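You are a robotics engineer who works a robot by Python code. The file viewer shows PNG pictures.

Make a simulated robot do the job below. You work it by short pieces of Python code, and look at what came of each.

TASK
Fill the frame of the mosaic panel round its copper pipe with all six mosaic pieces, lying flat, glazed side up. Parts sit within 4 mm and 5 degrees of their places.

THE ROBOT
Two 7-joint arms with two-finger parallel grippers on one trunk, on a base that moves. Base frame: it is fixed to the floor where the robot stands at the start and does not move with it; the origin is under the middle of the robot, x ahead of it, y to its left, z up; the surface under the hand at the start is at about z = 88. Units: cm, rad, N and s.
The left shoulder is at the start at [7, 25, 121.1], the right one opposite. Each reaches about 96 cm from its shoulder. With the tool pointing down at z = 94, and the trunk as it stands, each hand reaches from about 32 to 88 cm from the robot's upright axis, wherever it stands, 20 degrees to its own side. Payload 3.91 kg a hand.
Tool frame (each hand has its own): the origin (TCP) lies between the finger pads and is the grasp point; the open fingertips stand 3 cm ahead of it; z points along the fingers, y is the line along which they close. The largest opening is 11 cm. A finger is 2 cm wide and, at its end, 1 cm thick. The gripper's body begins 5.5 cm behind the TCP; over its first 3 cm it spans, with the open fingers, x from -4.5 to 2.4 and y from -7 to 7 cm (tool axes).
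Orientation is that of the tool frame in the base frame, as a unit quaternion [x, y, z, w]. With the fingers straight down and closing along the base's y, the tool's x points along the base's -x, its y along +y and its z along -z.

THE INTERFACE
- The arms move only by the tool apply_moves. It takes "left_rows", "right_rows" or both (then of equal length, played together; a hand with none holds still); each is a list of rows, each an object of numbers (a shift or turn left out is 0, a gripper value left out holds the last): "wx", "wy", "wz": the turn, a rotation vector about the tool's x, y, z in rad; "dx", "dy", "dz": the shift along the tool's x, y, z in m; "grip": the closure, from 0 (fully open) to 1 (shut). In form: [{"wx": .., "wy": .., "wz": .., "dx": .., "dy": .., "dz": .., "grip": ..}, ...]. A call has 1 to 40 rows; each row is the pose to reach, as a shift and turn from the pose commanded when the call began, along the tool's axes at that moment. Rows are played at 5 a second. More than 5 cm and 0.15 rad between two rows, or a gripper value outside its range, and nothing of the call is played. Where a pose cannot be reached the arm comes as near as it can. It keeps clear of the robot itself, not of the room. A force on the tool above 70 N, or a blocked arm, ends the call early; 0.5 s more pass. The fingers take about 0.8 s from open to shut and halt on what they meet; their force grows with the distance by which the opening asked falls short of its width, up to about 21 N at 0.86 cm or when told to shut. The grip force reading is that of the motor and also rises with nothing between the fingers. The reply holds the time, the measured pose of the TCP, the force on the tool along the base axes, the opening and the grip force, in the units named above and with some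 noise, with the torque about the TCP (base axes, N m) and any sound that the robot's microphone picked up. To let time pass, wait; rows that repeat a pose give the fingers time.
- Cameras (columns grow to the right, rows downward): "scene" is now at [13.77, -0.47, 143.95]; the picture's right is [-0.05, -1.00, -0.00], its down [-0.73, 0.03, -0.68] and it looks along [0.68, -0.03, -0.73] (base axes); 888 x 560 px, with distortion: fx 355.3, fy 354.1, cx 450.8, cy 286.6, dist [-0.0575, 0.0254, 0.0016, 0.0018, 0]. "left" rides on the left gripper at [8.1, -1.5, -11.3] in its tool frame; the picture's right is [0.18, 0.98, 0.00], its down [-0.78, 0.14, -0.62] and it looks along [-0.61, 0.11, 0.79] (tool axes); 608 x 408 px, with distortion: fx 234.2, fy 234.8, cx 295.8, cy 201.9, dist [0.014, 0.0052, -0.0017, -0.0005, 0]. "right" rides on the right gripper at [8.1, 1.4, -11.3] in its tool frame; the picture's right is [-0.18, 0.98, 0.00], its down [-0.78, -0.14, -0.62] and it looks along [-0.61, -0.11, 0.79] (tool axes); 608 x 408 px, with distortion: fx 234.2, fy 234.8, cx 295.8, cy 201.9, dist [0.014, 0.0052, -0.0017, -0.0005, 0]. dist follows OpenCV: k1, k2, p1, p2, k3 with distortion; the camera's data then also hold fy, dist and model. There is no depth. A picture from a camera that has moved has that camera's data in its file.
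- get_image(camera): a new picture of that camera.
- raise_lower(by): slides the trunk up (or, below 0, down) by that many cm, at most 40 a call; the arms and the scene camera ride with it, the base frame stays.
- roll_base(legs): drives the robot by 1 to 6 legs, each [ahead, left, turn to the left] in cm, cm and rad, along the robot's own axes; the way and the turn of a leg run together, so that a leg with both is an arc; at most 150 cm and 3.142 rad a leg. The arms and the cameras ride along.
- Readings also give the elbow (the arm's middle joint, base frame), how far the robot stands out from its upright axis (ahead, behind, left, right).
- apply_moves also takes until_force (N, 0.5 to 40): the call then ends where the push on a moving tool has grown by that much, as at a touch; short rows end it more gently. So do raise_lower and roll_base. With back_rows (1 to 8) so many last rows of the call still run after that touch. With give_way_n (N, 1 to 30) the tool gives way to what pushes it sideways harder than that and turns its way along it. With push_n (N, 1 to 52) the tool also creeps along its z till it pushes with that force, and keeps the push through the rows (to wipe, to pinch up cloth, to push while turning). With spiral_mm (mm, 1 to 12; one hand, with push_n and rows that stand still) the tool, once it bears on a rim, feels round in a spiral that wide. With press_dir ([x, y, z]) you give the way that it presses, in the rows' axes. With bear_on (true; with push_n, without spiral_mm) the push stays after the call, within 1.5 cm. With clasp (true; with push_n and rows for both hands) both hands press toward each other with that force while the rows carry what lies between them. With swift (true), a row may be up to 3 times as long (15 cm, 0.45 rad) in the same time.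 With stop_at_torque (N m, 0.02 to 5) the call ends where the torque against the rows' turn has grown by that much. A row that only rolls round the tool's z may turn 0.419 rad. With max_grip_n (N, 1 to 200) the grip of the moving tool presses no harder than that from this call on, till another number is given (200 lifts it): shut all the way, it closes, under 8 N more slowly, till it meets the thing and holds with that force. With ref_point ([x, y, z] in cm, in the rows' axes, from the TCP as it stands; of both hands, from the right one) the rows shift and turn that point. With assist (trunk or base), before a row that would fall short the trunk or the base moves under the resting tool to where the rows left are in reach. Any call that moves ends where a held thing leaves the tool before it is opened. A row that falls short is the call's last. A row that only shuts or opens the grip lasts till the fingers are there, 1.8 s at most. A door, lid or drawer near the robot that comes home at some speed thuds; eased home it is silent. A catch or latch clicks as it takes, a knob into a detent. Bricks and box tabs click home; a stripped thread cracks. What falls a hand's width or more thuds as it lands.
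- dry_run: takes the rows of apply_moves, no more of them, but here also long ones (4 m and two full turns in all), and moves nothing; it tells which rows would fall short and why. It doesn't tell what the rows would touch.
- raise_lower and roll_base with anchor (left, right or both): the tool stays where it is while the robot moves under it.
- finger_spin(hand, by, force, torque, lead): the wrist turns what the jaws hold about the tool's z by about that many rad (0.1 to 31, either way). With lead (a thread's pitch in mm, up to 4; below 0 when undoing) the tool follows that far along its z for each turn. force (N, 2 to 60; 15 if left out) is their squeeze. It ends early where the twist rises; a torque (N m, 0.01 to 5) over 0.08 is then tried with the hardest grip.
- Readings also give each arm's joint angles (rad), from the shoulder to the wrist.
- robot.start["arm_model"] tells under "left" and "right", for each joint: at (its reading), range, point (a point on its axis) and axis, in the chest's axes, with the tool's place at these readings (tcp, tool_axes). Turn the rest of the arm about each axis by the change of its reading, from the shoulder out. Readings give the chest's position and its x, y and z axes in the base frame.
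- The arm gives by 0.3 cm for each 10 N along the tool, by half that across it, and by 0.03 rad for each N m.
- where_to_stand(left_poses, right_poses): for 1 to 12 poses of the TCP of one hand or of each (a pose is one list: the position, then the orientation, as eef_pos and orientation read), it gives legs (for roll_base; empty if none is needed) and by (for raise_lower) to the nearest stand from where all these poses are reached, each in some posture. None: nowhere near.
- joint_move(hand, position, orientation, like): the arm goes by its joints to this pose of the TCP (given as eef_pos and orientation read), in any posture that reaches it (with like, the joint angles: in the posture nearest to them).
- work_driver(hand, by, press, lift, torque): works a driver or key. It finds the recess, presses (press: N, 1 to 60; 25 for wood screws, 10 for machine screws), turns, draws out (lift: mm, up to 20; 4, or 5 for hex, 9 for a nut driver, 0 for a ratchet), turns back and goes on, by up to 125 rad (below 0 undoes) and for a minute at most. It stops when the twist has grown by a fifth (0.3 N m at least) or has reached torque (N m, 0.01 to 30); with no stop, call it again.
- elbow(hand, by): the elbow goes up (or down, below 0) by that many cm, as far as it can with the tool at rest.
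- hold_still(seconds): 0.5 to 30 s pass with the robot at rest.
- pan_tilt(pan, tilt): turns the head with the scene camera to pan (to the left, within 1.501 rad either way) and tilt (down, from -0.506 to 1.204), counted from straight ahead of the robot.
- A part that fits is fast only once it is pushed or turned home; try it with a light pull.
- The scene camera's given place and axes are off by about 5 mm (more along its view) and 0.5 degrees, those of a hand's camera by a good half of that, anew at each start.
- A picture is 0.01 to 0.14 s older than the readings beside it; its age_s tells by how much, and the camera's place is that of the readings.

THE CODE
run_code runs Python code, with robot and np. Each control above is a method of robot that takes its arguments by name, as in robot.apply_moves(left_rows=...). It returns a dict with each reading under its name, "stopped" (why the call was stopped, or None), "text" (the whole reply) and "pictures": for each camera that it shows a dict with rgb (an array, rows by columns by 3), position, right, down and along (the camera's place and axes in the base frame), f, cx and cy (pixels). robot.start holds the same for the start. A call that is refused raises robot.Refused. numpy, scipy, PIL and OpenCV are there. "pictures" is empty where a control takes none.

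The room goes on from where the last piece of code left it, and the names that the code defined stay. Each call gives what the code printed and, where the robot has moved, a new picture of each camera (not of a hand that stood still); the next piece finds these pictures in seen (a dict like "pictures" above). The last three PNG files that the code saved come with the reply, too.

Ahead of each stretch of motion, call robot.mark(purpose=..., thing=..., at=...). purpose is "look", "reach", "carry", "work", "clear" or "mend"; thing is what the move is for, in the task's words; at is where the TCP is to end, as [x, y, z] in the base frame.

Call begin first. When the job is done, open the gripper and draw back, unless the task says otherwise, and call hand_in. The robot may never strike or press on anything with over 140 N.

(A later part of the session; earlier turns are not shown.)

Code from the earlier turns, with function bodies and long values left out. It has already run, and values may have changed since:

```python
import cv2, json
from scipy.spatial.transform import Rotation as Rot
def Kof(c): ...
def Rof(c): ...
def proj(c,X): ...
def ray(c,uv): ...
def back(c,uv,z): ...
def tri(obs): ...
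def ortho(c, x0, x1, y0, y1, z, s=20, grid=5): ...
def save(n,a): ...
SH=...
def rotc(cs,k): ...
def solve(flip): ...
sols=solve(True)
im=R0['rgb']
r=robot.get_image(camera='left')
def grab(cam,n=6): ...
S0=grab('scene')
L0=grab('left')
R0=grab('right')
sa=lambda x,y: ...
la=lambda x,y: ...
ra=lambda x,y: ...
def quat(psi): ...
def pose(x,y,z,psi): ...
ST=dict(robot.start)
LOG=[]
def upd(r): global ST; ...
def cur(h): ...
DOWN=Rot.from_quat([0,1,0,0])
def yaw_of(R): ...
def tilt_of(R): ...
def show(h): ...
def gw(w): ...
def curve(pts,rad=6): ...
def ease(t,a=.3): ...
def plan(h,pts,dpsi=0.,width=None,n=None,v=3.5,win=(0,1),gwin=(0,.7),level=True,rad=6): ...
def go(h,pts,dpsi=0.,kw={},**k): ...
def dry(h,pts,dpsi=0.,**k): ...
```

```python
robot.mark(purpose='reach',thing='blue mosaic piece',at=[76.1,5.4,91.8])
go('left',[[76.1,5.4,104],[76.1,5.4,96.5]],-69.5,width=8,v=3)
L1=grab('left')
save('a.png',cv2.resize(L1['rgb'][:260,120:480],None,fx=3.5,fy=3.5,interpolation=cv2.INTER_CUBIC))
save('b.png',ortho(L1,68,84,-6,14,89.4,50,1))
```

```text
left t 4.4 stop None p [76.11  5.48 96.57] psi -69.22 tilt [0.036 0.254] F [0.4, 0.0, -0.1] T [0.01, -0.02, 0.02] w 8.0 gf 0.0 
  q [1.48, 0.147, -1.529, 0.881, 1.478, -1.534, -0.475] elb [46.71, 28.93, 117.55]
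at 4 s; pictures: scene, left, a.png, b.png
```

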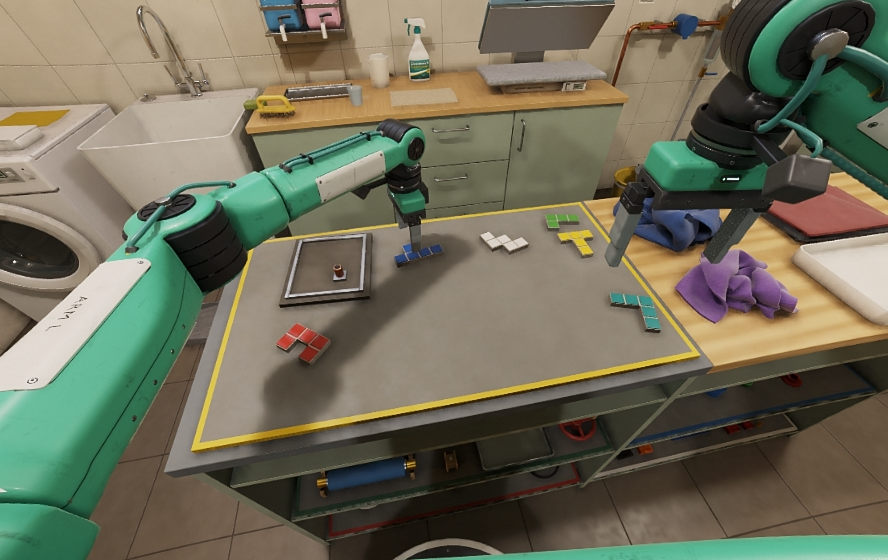

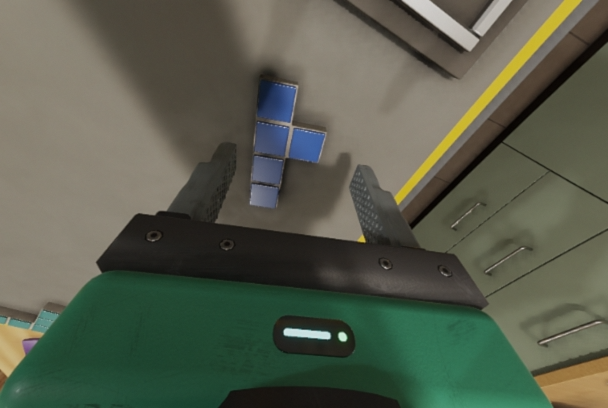

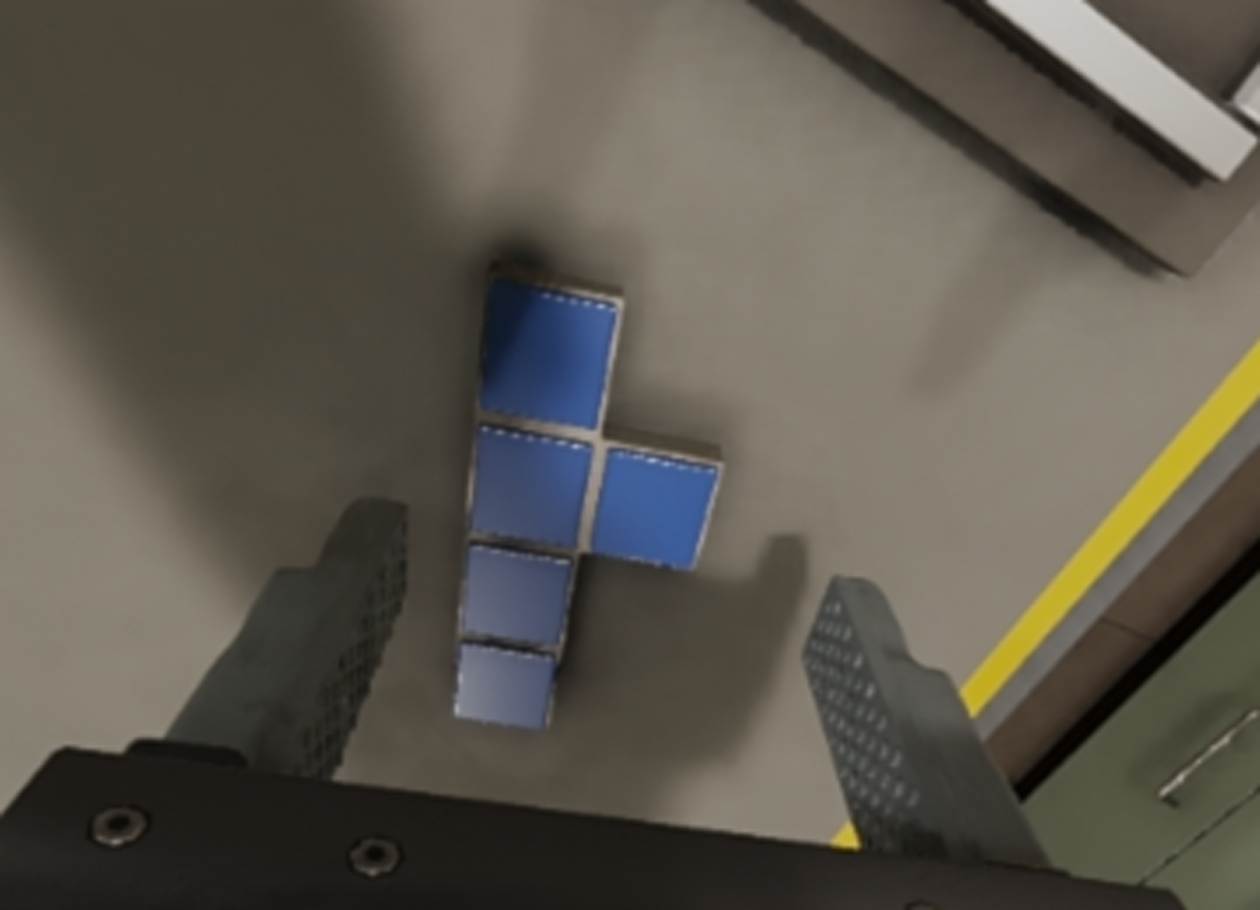

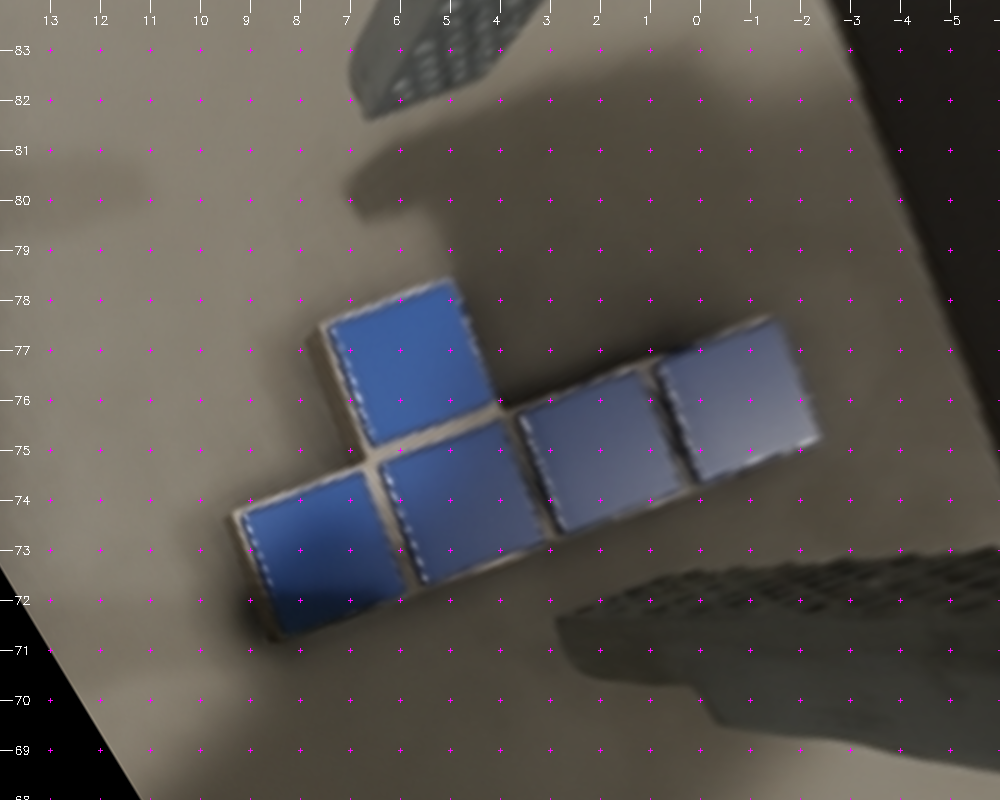

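```python
def mount(st,c,h):
    p=np.array(st[h+'_eef_pos']);R=Rot.from_quat(st[h+'_orientation'])
    return R.inv().apply(c['position']-p), (R.inv().as_matrix()@Rof(c).T).T
print(mount(robot.start,L0,'left'));print(mount(ST,L1,'left'));print(mount(robot.start,R0,'right'))
print(ST['text'])
def intool(c,st,h):
    t,M=mount(st,c,h); d=dict(c); F=np.diag([-1,1,-1.])
    d['position']=F@t; d['right'],d['down'],d['along']=M@F; return d
a=ortho(intool(L0,robot.start,'left'),-3,3,-8,8,-3,80,1); b=ortho(intool(L1,ST,'left'),-3,3,-8,8,-3,80,1)
save('a.png',np.vstack([a,b]))
save('b.png',ortho(intool(R0,robot.start,'right'),-3,3,-8,8,-3,80,1))
save('c.png',ortho(L0,68,84,-6,14,89.4,50,1))
```

```text
(array([  8.188,  -1.544, -11.177]), array([[ 0.179,  0.984, -0.001],
       [-0.773,  0.14 , -0.619],
       [-0.608,  0.112,  0.786]]))
(array([  8.183,  -1.637, -11.232]), array([[ 0.177,  0.984,  0.002],
       [-0.775,  0.14 , -0.617],
       [-0.607,  0.108,  0.787]]))
(array([  8.042,   1.43 , -11.214]), array([[-0.177,  0.984, -0.002],
       [-0.775, -0.141, -0.616],
       [-0.606, -0.108,  0.788]]))
t: 4.4
left_eef_pos: [76.11, 5.48, 96.57]
left_orientation: [0.568, 0.823, 0.002, -0.001]
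left_contact_force: [0.4, 0.0, -0.1]
left_ft_torque: [0.01, -0.02, 0.02]
left_gripper_width: 8.0
left_grasp_force: 0.0
left_joint angles: [1.48, 0.147, -1.529, 0.881, 1.478, -1.534, -0.475]
left_elbow: [46.71, 28.93, 117.55]
right_eef_pos: [42.52, -26.35, 119.29]
right_orientation: [0.0, 1.0, 0.001, -0.001]
right_contact_force: [0.2, -0.4, -1.1]
right_ft_torque: [-0.01, -0.02, 0.0]
right_gripper_width: 11.02
right_grasp_force: 0.1
right_joint angles: [1.569, 0.986, -1.021, 2.183, -1.236, 2.011, -1.871]
right_elbow: [30.71, -57.44, 121.94]
left joints allow a turn about the tool's z of: [2.443, -3.491]
trunk travel left (down, up): [-64.6, 29.4]
robot x, y, heading: [0.34, 0.24, 0.002]
stands out: [82.1, 29.0, 36.3, 65.6]
chest position: [0.65, -0.09, 120.9]
chest axes: [[1.0, 0.0, -0.0042], [0.0, 1.0, 0.001], [0.0042, -0.001, 1.0]]
head pan, tilt: [-0.047, 0.817]
at 4 s; pictures: a.png, b.png, c.png
```

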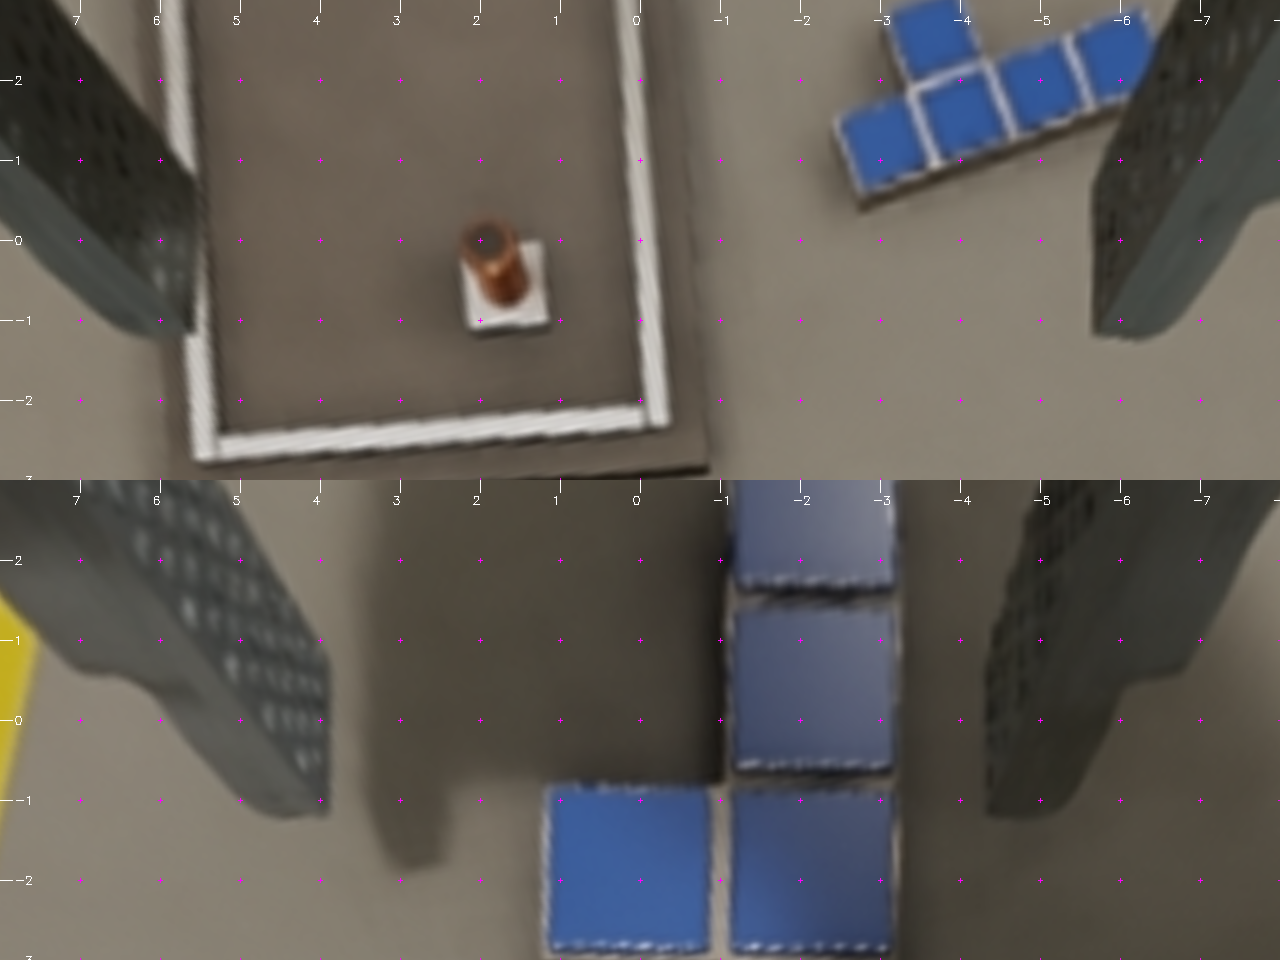

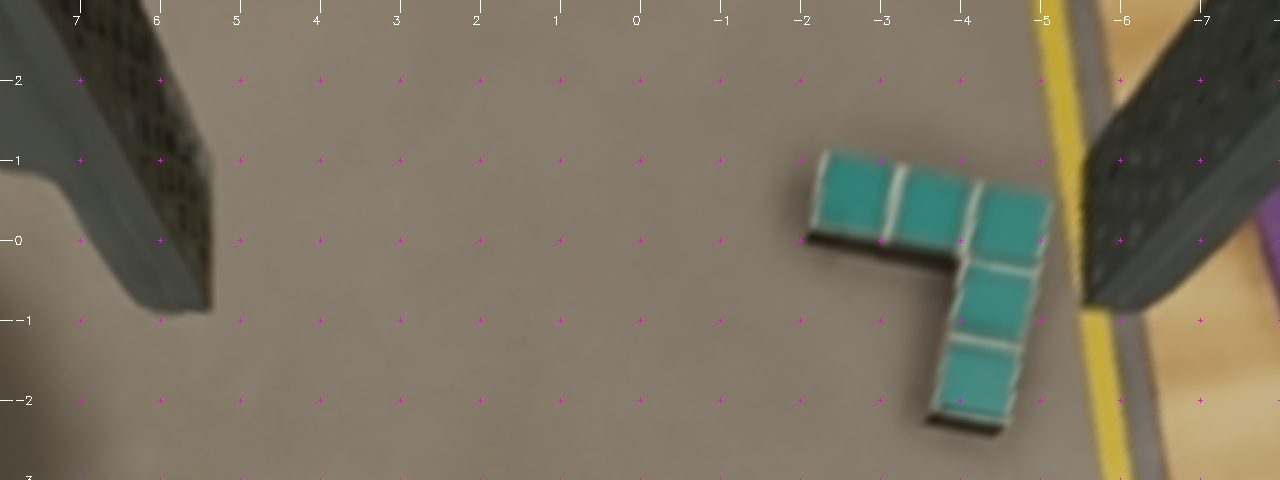

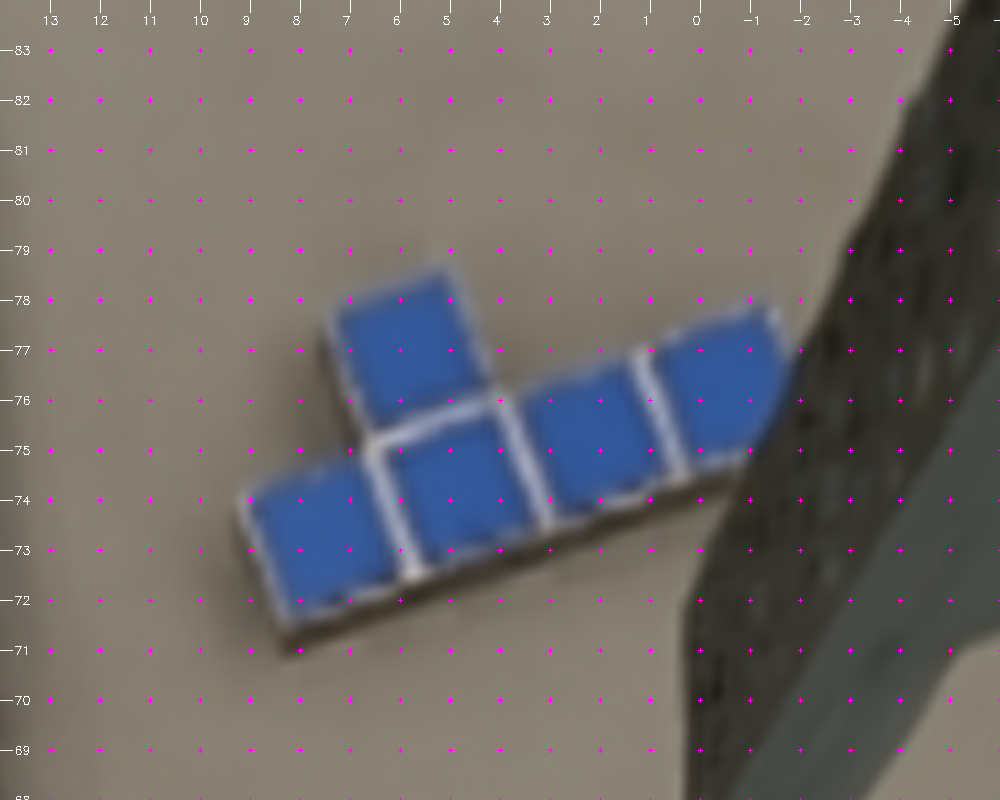

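```python
from scipy.optimize import least_squares
from scipy.ndimage import map_coordinates, gaussian_filter1d
# object frame: e1 = columns (to the right), e2 = rows (ahead); th in deg, CCW
def o2w(pose_,ab,z):
    t=np.radians(pose_[2]); ab=np.asarray(ab,float); a,b=ab[...,0],ab[...,1]
    return np.stack([pose_[0]+a*np.sin(t)+b*np.cos(t),pose_[1]-a*np.cos(t)+b*np.sin(t),np.zeros_like(a)+z],-1)
def w2o(pose_,X):
    t=np.radians(pose_[2]); X=np.asarray(X,float); dx,dy=X[...,0]-pose_[0],X[...,1]-pose_[1]
    return np.stack([dx*np.sin(t)-dy*np.cos(t),dx*np.cos(t)+dy*np.sin(t)],-1)
CEN={n:np.mean(c,0) for n,c in SH.items()}
NRM=[(1,0),(0,1),(-1,0),(0,-1)]
FEAT={'Y':(-1,0,1),'U':(1,-.7,-.3),'T':(.5,.5,-1),'L':(-.5,1,-.5),'V':(-1,.5,.5),'W':(.2,.3,.5),'F':(.2,.3,.5)}
G=dict(p=2.8,g=1.25,cl=.1,rw=.8,ch=1.3)
def samples(n):
    # rows: cell a,b (pitch units), normal a,b, kind, tangent offset (cm), polarity
    S=[]
    if n!='F':
        for c in SH[n]:
            for m in NRM:
                for t in (-.6,0,.6): S.append([*(c-CEN[n]),*m,0,t,-1])
    else:
        for m in NRM:
            Lh=8.4 if m[0] else 7
            for t in np.arange(-Lh+.7,Lh-.6,.7):
                S.append([2.5*m[0],3*m[1],*m,1,t,1]); S.append([2.5*m[0],3*m[1],*m,2,t,-1])
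            for t in (-.7,0,.7): S.append([1,-1.5,*m,3,t,-1])
    return np.array(S,float)
def spts(S,G,dn=0,dt=0):
    off=np.array([G['g'],G['cl'],G['cl']+G['rw'],G['ch']])[S[:,4].astype(int)]+dn
    return S[:,:2]*G['p']+S[:,2:4]*off[:,None]+np.c_[-S[:,3],S[:,2]]*(S[:,5]+dt)[:,None]
MT={'left':(np.array([8.15,-1.56,-11.24]),np.array([[.178,.984,0],[-.774,.14,-.617],[-.607,.11,.787]])),
    'right':(np.array([8.08,1.43,-11.26]),np.array([[-.177,.984,0],[-.775,-.14,-.616],[-.606,-.109,.788]]))}
def toolpose(c):
    t,M=MT[c['cam']]; R=Rot.from_matrix(Rof(c).T@M); return c['position']-R.apply(t),R
def handmask(c):
    m=np.zeros(c['rgb'].shape[:2],np.uint8)
    if c['cam']=='scene': return m
    p,R=toolpose(c); w=c['w']/2
    def box(x,y,z):
        X=np.array([[a,b,d] for a in x for b in y for d in z]); cv2.fillConvexPoly(m,cv2.convexHull(proj(c,p+R.apply(X)).astype(np.int32)),1)
    box((-4.5,2.5),(-7,7),(-5.4,-7))
    for s in (1,-1):
        box((-1.1,1.3),(s*(w-.1),s*(w+1.3)),(3,0)); box((-1.2,1.4),(s*(w-.1),s*(w+2.1)),(.6,-6))
    return cv2.dilate(m,np.ones((3,3),np.uint8))
def extract(c,n,pose_,z,rng=.25,G_=None,feat=None,keep=None):
    G_=G_ or G; S=samples(n)
    if keep is not None: S=S[keep(S)]
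    f=c['img']@np.array(feat or FEAT[n],np.float32); msk=handmask(c)
    if 'mask' in c and n in c['mask']: msk=msk|c['mask'][n]
    ds=np.arange(-rng-.1,rng+.101,.01); H,W_=f.shape
    uv=np.array([[proj(c,o2w(pose_,spts(S,G_,d,t),z)) for t in np.linspace(-.3,.3,7)] for d in ds])
    pr=map_coordinates(f,[uv[...,1],uv[...,0]],order=3,mode='nearest').mean(1)
    gr=gaussian_filter1d(pr,3,axis=0,order=1)*S[:,6]
    mid=len(ds)//2; u0=uv[mid,3]
    ok=(u0[:,0]>4)&(u0[:,0]<W_-5)&(u0[:,1]>4)&(u0[:,1]<H-5)
    ok&=map_coordinates(msk,[uv[mid,:,:,1],uv[mid,:,:,0]],order=0,mode='nearest').max(0)==0
    k=gr[10:-10].argmax(0)+10; st=gr[k,np.arange(len(S))]
    ok&=(k>10)&(k<len(ds)-11)
    if ok.sum(): ok&=st>.25*np.percentile(st[ok],75)
    u=uv[k,3,np.arange(len(S))]; tg=uv[mid,6]-uv[mid,0]; tg/=np.linalg.norm(tg,axis=1)[:,None]+1e-9
    return dict(c=c,n=n,S=S[ok],u=u[ok],nn=np.c_[-tg[:,1],tg[:,0]][ok])
def resid(ob,c,pose_,z,G_): return ((proj(c,o2w(pose_,spts(ob['S'],G_),z))-ob['u'])*ob['nn']).sum(1)
def fit(c,n,pose_,z,freez=True,rngs=(.5,.25,.15),free=None,quiet=False,**k):
    free=free if free is not None else (['g'] if n!='F' else [])
    x=np.r_[pose_,z,[G[a] for a in free]]; GG=lambda x:{**G,**dict(zip(free,x[4:]))}
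    for rg in rngs:
        ob=extract(c,n,x[:3],x[3],rg,GG(x),**k)
        r=least_squares(lambda x:np.r_[resid(ob,c,x[:3],x[3] if freez else z,GG(x)),(x[3]-z)*(.05 if freez else 1),(x[4:]-[G[a] for a in free])*2],x,loss='soft_l1',f_scale=.25); x=r.x
    ob['pose']=x[:3];ob['z']=x[3];ob['G']=GG(x)
    if not quiet: print(c['cam'],n,x,len(ob['u']),'mad %.2f'%np.median(abs(r.fun)))
    return ob
def overlay(ob,s=50,half=None,c=None):
    c=c or ob['c'];p=ob['pose'];z=ob['z'];half=half or (11 if ob['n']=='F' else 7)
    o=ortho(c,p[0]-half,p[0]+half+1e-6,p[1]-half,p[1]+half+1e-6,z,s,0)
    px=lambda X:(int(round(((p[1]+half-X[1])*s-.5)*16)),int(round(((p[0]+half-X[0])*s-.5)*16)))
    S=samples(ob['n'])
    for a,b in zip(o2w(p,spts(S,ob['G'],0,-.2),z),o2w(p,spts(S,ob['G'],0,.2),z)): cv2.line(o,px(a),px(b),(0,255,0),1,cv2.LINE_AA,4)
    for X in back(c,ob['u'],z): cv2.circle(o,px(X),32,(255,0,255),-1,cv2.LINE_AA,4)
    return o
L0['w']=10.98;R0['w']=11.02;L1['w']=8.
P0={'Y':[75.9,4.4,20],'U':[52.7,25.3,-30],'W':[79.4,-16.0,28],'T':[79.3,-34.3,8],'L':[87.5,-31.9,-5],'V':[57.8,-40.8,-9],'F':[73,24,4.5]}
OB={}
for n in 'YUWTLV': OB['S0',n]=fit(S0,n,P0[n],89.0,freez=False)
OB['S0','F']=fit(S0,'F',[73.6,24.4,5],89.,freez=False,free=['cl','rw'])
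OB['L0','Y']=fit(L0,'Y',[74.9,3.7,20],89.4)
OB['L1','Y']=fit(L1,'Y',[74.9,3.6,20],89.4,free=['g','p'],freez=False)
OB['L0','U']=fit(L0,'U',[52.1,24.8,-30],89.2)
OB['L0','F']=fit(L0,'F',[72.7,23.6,4.5],89.,free=['cl','rw','p','ch'],freez=False)
OB['R0','F']=fit(R0,'F',[73.2,24.6,4.5],89.,free=['cl','rw','p','ch'],freez=False)
OB['R0','V']=fit(R0,'V',[57.2,-40.6,-9],89.2)
OB['L0','W']=fit(L0,'W',[78.4,-16.7,28],89.,freez=False)
save('a.png',np.vstack([np.hstack([overlay(OB['S0',n],30) for n in r]) for r in ('YUW','TLV')]))
save('b.png',np.vstack([np.hstack([overlay(OB[k],40) for k in r]) for r in ([('L0','Y'),('L1','Y')],[('L0','U'),('R0','V')])]))
save('c.png',np.hstack([overlay(OB[k,'F'],25) for k in ('S0','L0','R0')]))
```

```text
scene Y [76.291  4.661 20.289 89.     1.233] 44 mad 0.15
scene U [ 52.509  25.358 -30.228  89.      1.254] 54 mad 0.33
scene W [ 79.281 -16.036  27.199  89.      1.377] 48 mad 0.15
scene T [ 79.365 -34.573   7.461  89.      1.277] 35 mad 0.07
scene L [ 87.599 -32.045  -3.827  89.      1.255] 29 mad 0.07
scene V [ 57.78  -40.794 -10.671  89.      1.262] 43 mad 0.07
scene F [73.694 24.584  4.693 89.     0.388  0.737] 152 mad 0.12
left Y [74.215  4.192 20.49  90.819  1.148] 48 mad 0.21
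left Y [74.904  3.85  20.119 89.4    1.298  2.952] 57 mad 0.11
left U [ 51.545  24.427 -29.993  90.259   1.329] 39 mad 0.19
left F [72.765 23.907  4.367 89.     0.225  0.743  2.917  1.398] 130 mad 0.10
right F [73.009 24.377  4.158 89.     0.153  0.818  2.808  1.366] 110 mad 0.20
right V [ 56.225 -39.922 -11.567  90.59    1.147] 60 mad 0.19
left W [ 78.343 -16.95   26.53   89.      1.367] 24 mad 0.13
at 4 s; pictures: a.png, b.png, c.png
```

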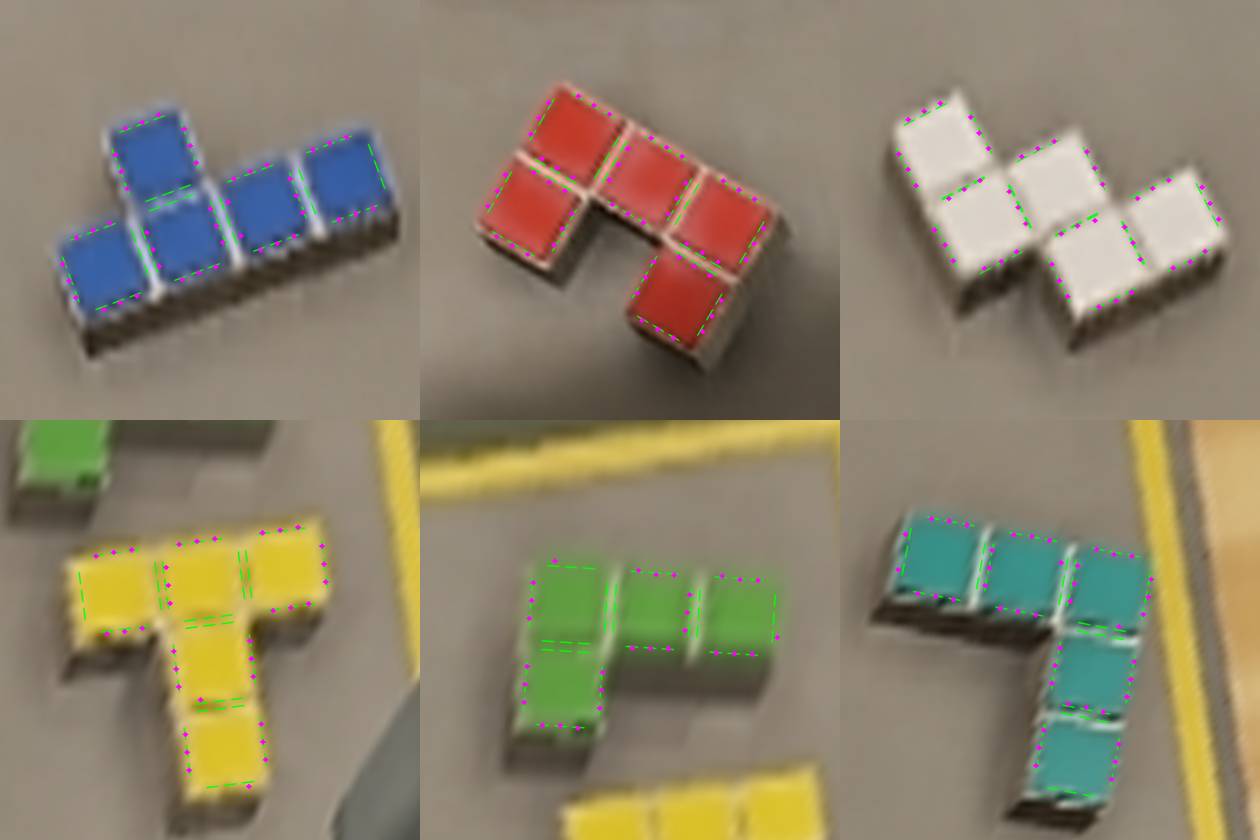

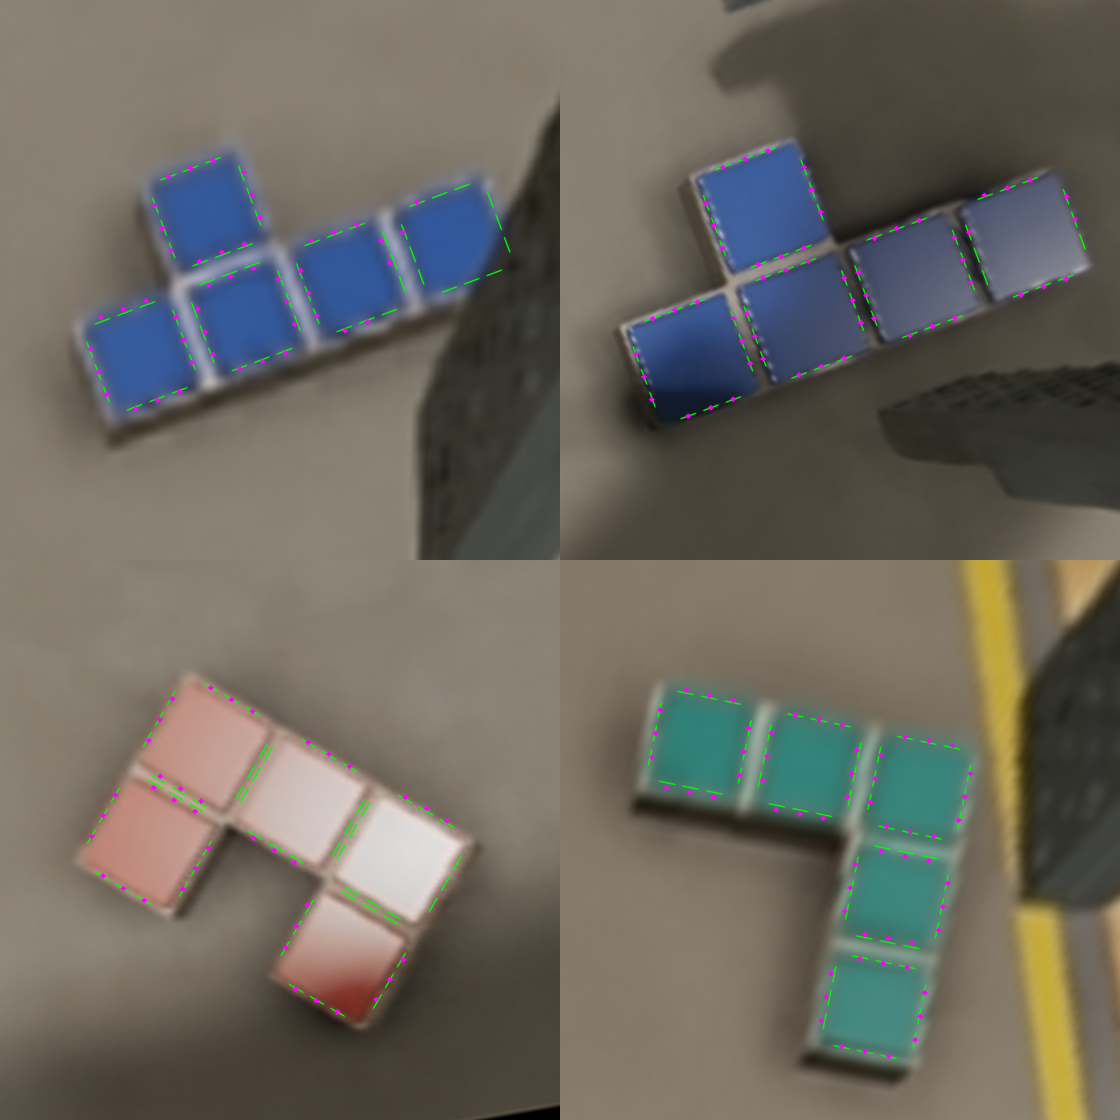

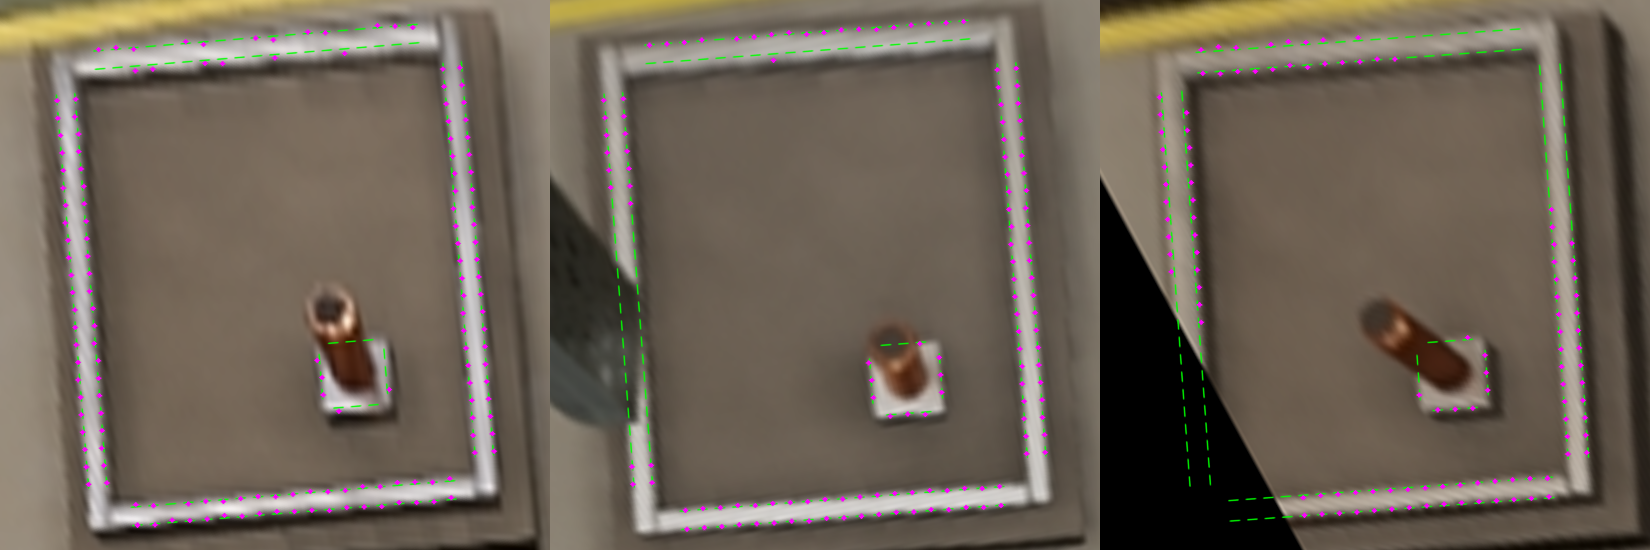

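```python
TIPS=[]
def addtips(c,st,h,pp,w):
    d=intool(c,st,h)
    for (u,v),(x,s) in zip(pp,[(1,1),(-1,1),(1,-1),(-1,-1)]):
        TIPS.append((h,proj(d,[3-(v+.5)/80,8-(u+.5)/80,-3]),np.array([x*.95,s*w/2,3.])))
addtips(L0,robot.start,'left',[(195,335),(197,180),(1093,333),(1094,185)],11.0)
addtips(L1,ST,'left',[(329,333),(330,180),(985,333),(986,185)],8.0)
addtips(R0,robot.start,'right',[(212,310),(212,165),(1084,308),(1085,165)],11.0)
def corr(c,d):
    R=Rof(c); o=dict(c); o['position']=c['position']+d[:3]@R
    o['right'],o['down'],o['along']=Rot.from_rotvec(d[3:]).as_matrix()@R; return o
def toolcam(h):
    t,M=MT[h]; c=dict(L0); c['position']=t; c['right'],c['down'],c['along']=M; return c
PAR=dict(left=np.zeros(6),right=np.zeros(6),scene=np.zeros(6),p=np.array([2.85]),cl=np.array([.15]),rw=np.array([.8]),ch=np.array([1.33]),zt=np.array([89.5]),zr=np.array([89.7]),zs=np.array([90.3]))
VIEWS=dict(S0=S0,L0=L0,R0=R0,L1=L1)
EDG=[]  # (view, ob, posekey, zkey, weight)
def add(v,ob,pk,zk,w=1.):
    global EDG
    EDG=[e for e in EDG if not(e[0]==v and e[2]==pk)]+[(v,ob,pk,zk,w)]
    PAR.setdefault(pk,np.array(ob['pose'])); PAR.setdefault('v'+v,np.zeros(6)); PAR.setdefault('b'+v+pk,np.zeros(1))
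for (v,n),ob in OB.items(): add(v,ob,n+'0','zr' if n=='F' else 'zt',{'S0':.3,'L0':.6,'R0':.5,'L1':1}[v])
PRI={}
def vc(v,P_=None):
    P_=P_ or PAR; c=VIEWS[v] if isinstance(v,str) else v
    return corr(c,P_[c['cam']]+(P_.get('v'+v,0) if isinstance(v,str) else 0))
def BA(verbose=True):
    keys=list(PAR); ix=np.cumsum([0]+[len(PAR[k]) for k in keys]); sl={k:slice(ix[i],ix[i+1]) for i,k in enumerate(keys)}
    blocks=[]
    for v,ob,pk,zk,w in EDG:
        def f(P_,v=v,ob=ob,pk=pk,zk=zk,w=w):
            b=P_['b'+v+pk][0]; p=P_['p'][0]
            G_=dict(p=p,g=p*.44+b,cl=P_['cl'][0]-b,rw=P_['rw'][0]+2*b,ch=P_['ch'][0]+b)
            r=resid(ob,vc(v,P_),P_[pk],P_[zk][0],G_)/.25
            return np.sign(r)*np.sqrt(2*(np.sqrt(1+r*r)-1))*w*.6
        blocks.append((f,['b'+v+pk,'p','cl','rw','ch',pk,zk,'v'+v,VIEWS[v]['cam']]))
    for h,u,X in TIPS: blocks.append((lambda P_,h=h,u=u,X=X:(proj(corr(toolcam(h),P_[h]),X)-u)/.9,[h]))
    for k in keys:
        sd=None;mu=0
        if k in('left','right'): sd=np.array([.25,.25,.4,.005,.005,.005])
        elif k=='scene': sd=np.array([.5,.5,.8,.009,.009,.009])
        elif k[0]=='v': sd=np.array([.03,.03,.03,.001,.001,.001])
        elif k[0]=='b': sd=.05
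        if k in PRI: mu,sd=PRI[k]
        if sd is not None: blocks.append((lambda P_,k=k,sd=sd,mu=mu:(P_[k]-mu)/sd,[k]))
    un=lambda x:{k:x[sl[k]] for k in keys}
    fun=lambda x:np.concatenate([f(un(x)) for f,_ in blocks])
    def jac(x):
        x=x.copy();P_=un(x);J=[]
        for f,ks in blocks:
            r=f(P_); j=np.zeros((len(r),len(x)))
            for k in set(ks):
                for i in range(sl[k].start,sl[k].stop):
                    x[i]+=1e-6; j[:,i]=(f(P_)-r)/1e-6; x[i]-=1e-6
            J.append(j)
        return np.vstack(J)
    r=least_squares(fun,np.concatenate([PAR[k] for k in keys]),jac,x_scale='jac',max_nfev=20)
    PAR.update(un(r.x)); sd=un(np.sqrt(np.diag(np.linalg.inv(r.jac.T@r.jac+1e-6*np.eye(len(r.x))))))
    G.update(p=PAR['p'][0],g=PAR['p'][0]*.44,cl=PAR['cl'][0],rw=PAR['rw'][0],ch=PAR['ch'][0])
    print('cost',r.cost,len(r.fun))
    for k in keys:
        if k[0] not in 'vb' or (verbose>1 and k[0]=='v'): print(k,PAR[k].round(4).tolist(),'+-',sd[k])
BA()
```

```text
cost 35.742105321109186 953
left [0.1655, 0.0804, 0.4588, 0.0017, 0.005, 0.0016] +- [0.044 0.045 0.064 0.002 0.002 0.002]
right [0.0112, -0.0748, -0.1634, 0.0036, -0.0062, -0.0031] +- [0.05  0.061 0.083 0.003 0.002 0.002]
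scene [0.1351, 0.1412, 0.5876, -0.0019, -0.0023, -0.0056] +- [0.292 0.277 0.123 0.004 0.004 0.002]
p [2.7888] +- [0.014]
cl [0.103] +- [0.05]
rw [0.7329] +- [0.064]
ch [1.3208] +- [0.05]
zt [90.1548] +- [0.107]
zr [90.8675] +- [0.15]
zs [-164.8076] +- [1000.]
Y0 [74.9606, 4.0717, 20.0422] +- [0.047 0.053 0.195]
U0 [51.9643, 24.3635, -30.2343] +- [0.072 0.077 0.472]
W0 [77.7618, -16.048, 26.9889] +- [0.095 0.105 0.924]
T0 [77.6131, -33.9601, 7.2501] +- [0.197 0.169 2.067]
L0 [85.6754, -31.6274, -4.4487] +- [0.235 0.182 3.036]
V0 [56.5711, -39.809, -11.5241] +- [0.126 0.118 0.637]
F0 [71.8305, 23.2112, 4.3255] +- [0.106 0.072 0.185]
at 4 s; pictures: none, as the robot has not moved
```

```python
del PAR['zs']
def wall(c,A,B,z0,z1,s=60):
    A=np.array(A[:2]);B=np.array(B[:2]); n=int(np.linalg.norm(B-A)*s)
    zs=z1-(np.arange(int((z1-z0)*s))+.5)/s; xy=A+(B-A)*np.linspace(0,1,n)[:,None]
    X=np.concatenate([np.broadcast_to(xy,(len(zs),n,2)),np.broadcast_to(zs[:,None,None],(len(zs),n,1))],-1)
    uv=proj(c,X).astype(np.float32); o=cv2.remap(c['rgb'],uv[...,0],uv[...,1],cv2.INTER_CUBIC)
    o=(255*(o/255.)**.7).astype(np.uint8)
    for z in np.arange(np.ceil(z0*2)/2,z1,.5):
        r=int((z1-z)*s); cv2.line(o,(0,r),(12,r),(255,0,255),1);cv2.line(o,(n//2,r),(n//2+8,r),(255,0,255),1); cv2.putText(o,'%g'%z,(14,r+4),0,.4,(255,255,0),1)
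    return o
p=G['p']
def pw(v,n,a,b): return wall(vc(v),o2w(PAR[n+'0'],(np.array(a)-CEN[n])*p,0),o2w(PAR[n+'0'],(np.array(b)-CEN[n])*p,0),88,92,80)
def fw(v,a,b): return wall(vc(v),o2w(PAR['F0'],a,0),o2w(PAR['F0'],b,0),88,92,80)
e=.475
r1=np.hstack([pw('S0','Y',(0,-e),(1,-e)),pw('L0','Y',(0,-e),(1,-e)),pw('R0','Y',(0,-e),(1,-e)),pw('L1','Y',(1-e,.5),(1-e,1.5)),pw('R0','V',(0,2-e),(1,2-e)),pw('S0','V',(0,2-e),(1,2-e))])
a=2.5*p+G['cl']+G['rw'];b=3*p+G['cl']+G['rw']
r2=np.hstack([fw('L1',(a,6),(a,9.3)),fw('R0',(a,0),(a,3)),fw('S0',(0,-b),(3,-b)),fw('S0',(0,b-.75),(3,b-.75)),fw('L0',(0,b-.75),(3,b-.75))])
w=min(r1.shape[1],r2.shape[1]); save('a.png',r1);save('b.png',r2)
save('c.png',ortho(vc('L1'),74,84,11,20,PAR['zr'][0],90,1))
```

```text
at 4 s; pictures: a.png, b.png, c.png
```

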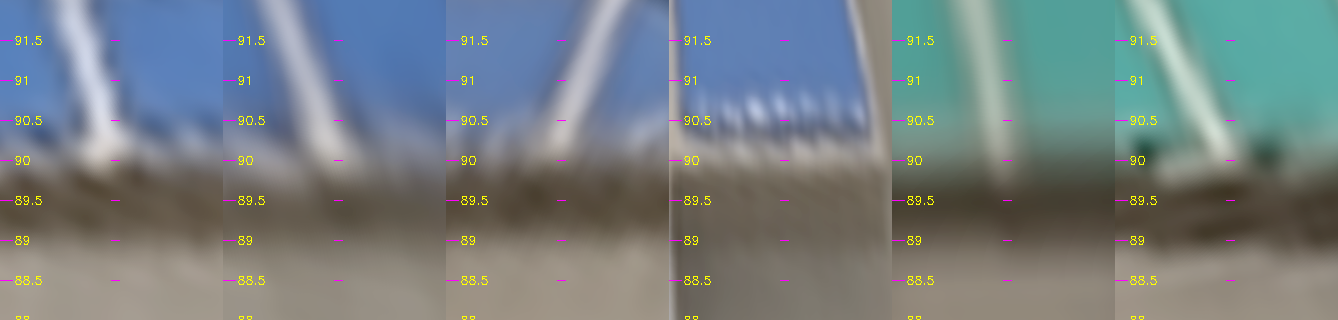

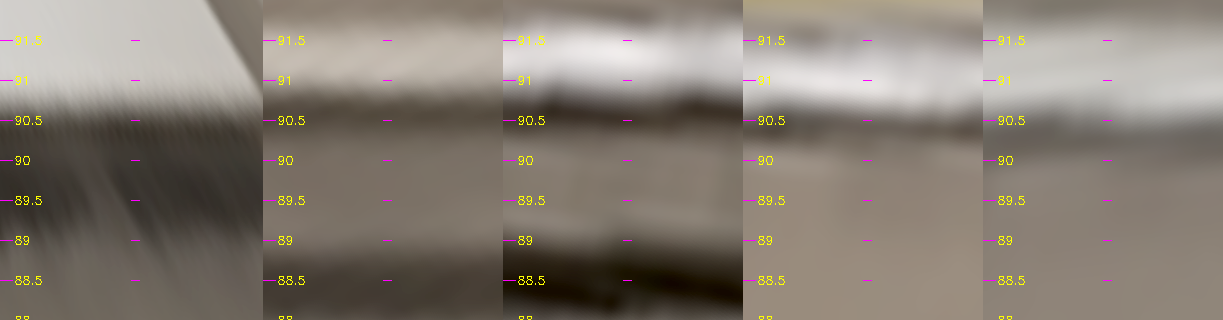

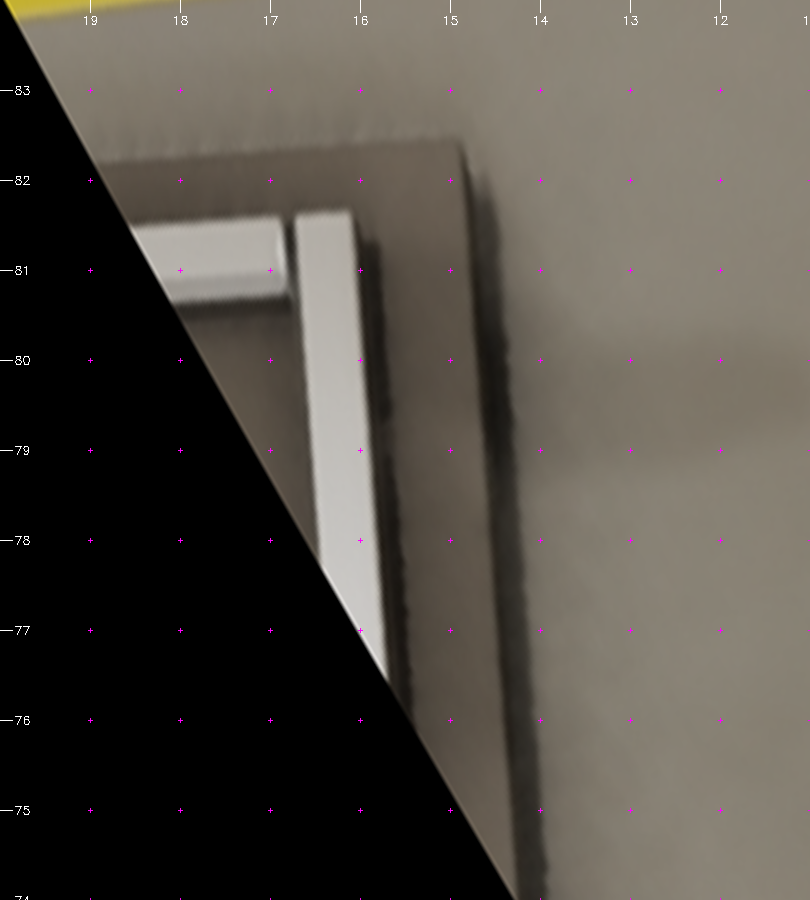

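```python
def cellw(n,pose_,ab,z=0): return o2w(pose_,(np.array(ab)-CEN[n])*G['p'],z)
g=cellw('Y',PAR['Y0'],(1.08,.5),92.5); print(g)
robot.mark(purpose='reach',thing='blue mosaic piece',at=g.tolist())
go('left',[g+[0,0,1.8],g],PAR['Y0'][2]-90-yaw_of(cur('left')[1]),n=7,win=(0,.6),kw=dict(until_force=5))
def look(h,name):
    c=grab(h); c['w']=ST[h+'_gripper_width']; c['st']={k:v for k,v in ST.items() if k!='pictures'}; VIEWS[name]=c
    p,R=toolpose(c); print('cam-derived tcp',p,'psi %.2f'%yaw_of(R),tilt_of(R),'mount',mount(ST,c,h)[0]); return c
def zoom(c,n='a.png'): save(n,cv2.resize(c['rgb'][:260,120:480],None,fx=3.5,fy=3.5,interpolation=cv2.INTER_CUBIC))
L2=look('left','L2'); zoom(L2)
ob=fit(vc('L2'),'Y',PAR['Y0'],PAR['zt'][0]); save('b.png',overlay(ob,70))
```

```text
[75.441  5.197 92.5  ]
left t 6.8 stop None p [75.3   5.44 92.52] psi -70.21 tilt [ 0.375 -0.264] F [0.3, 0.2, -0.6] T [0.02, 0.01, -0.01] w 8.0 gf 0.0 
  q [1.421, 0.154, -1.534, 0.902, 1.443, -1.478, -0.475] elb [46.5, 29.05, 115.2]
cam-derived tcp [75.411  5.052 92.514] psi -70.21 [ 0.22  -0.143] mount [  7.715  -1.567 -11.258]
left Y [75.116  3.886 20.194 90.166  1.229] 50 mad 0.14
at 7 s; pictures: scene, left, a.png, b.png
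```

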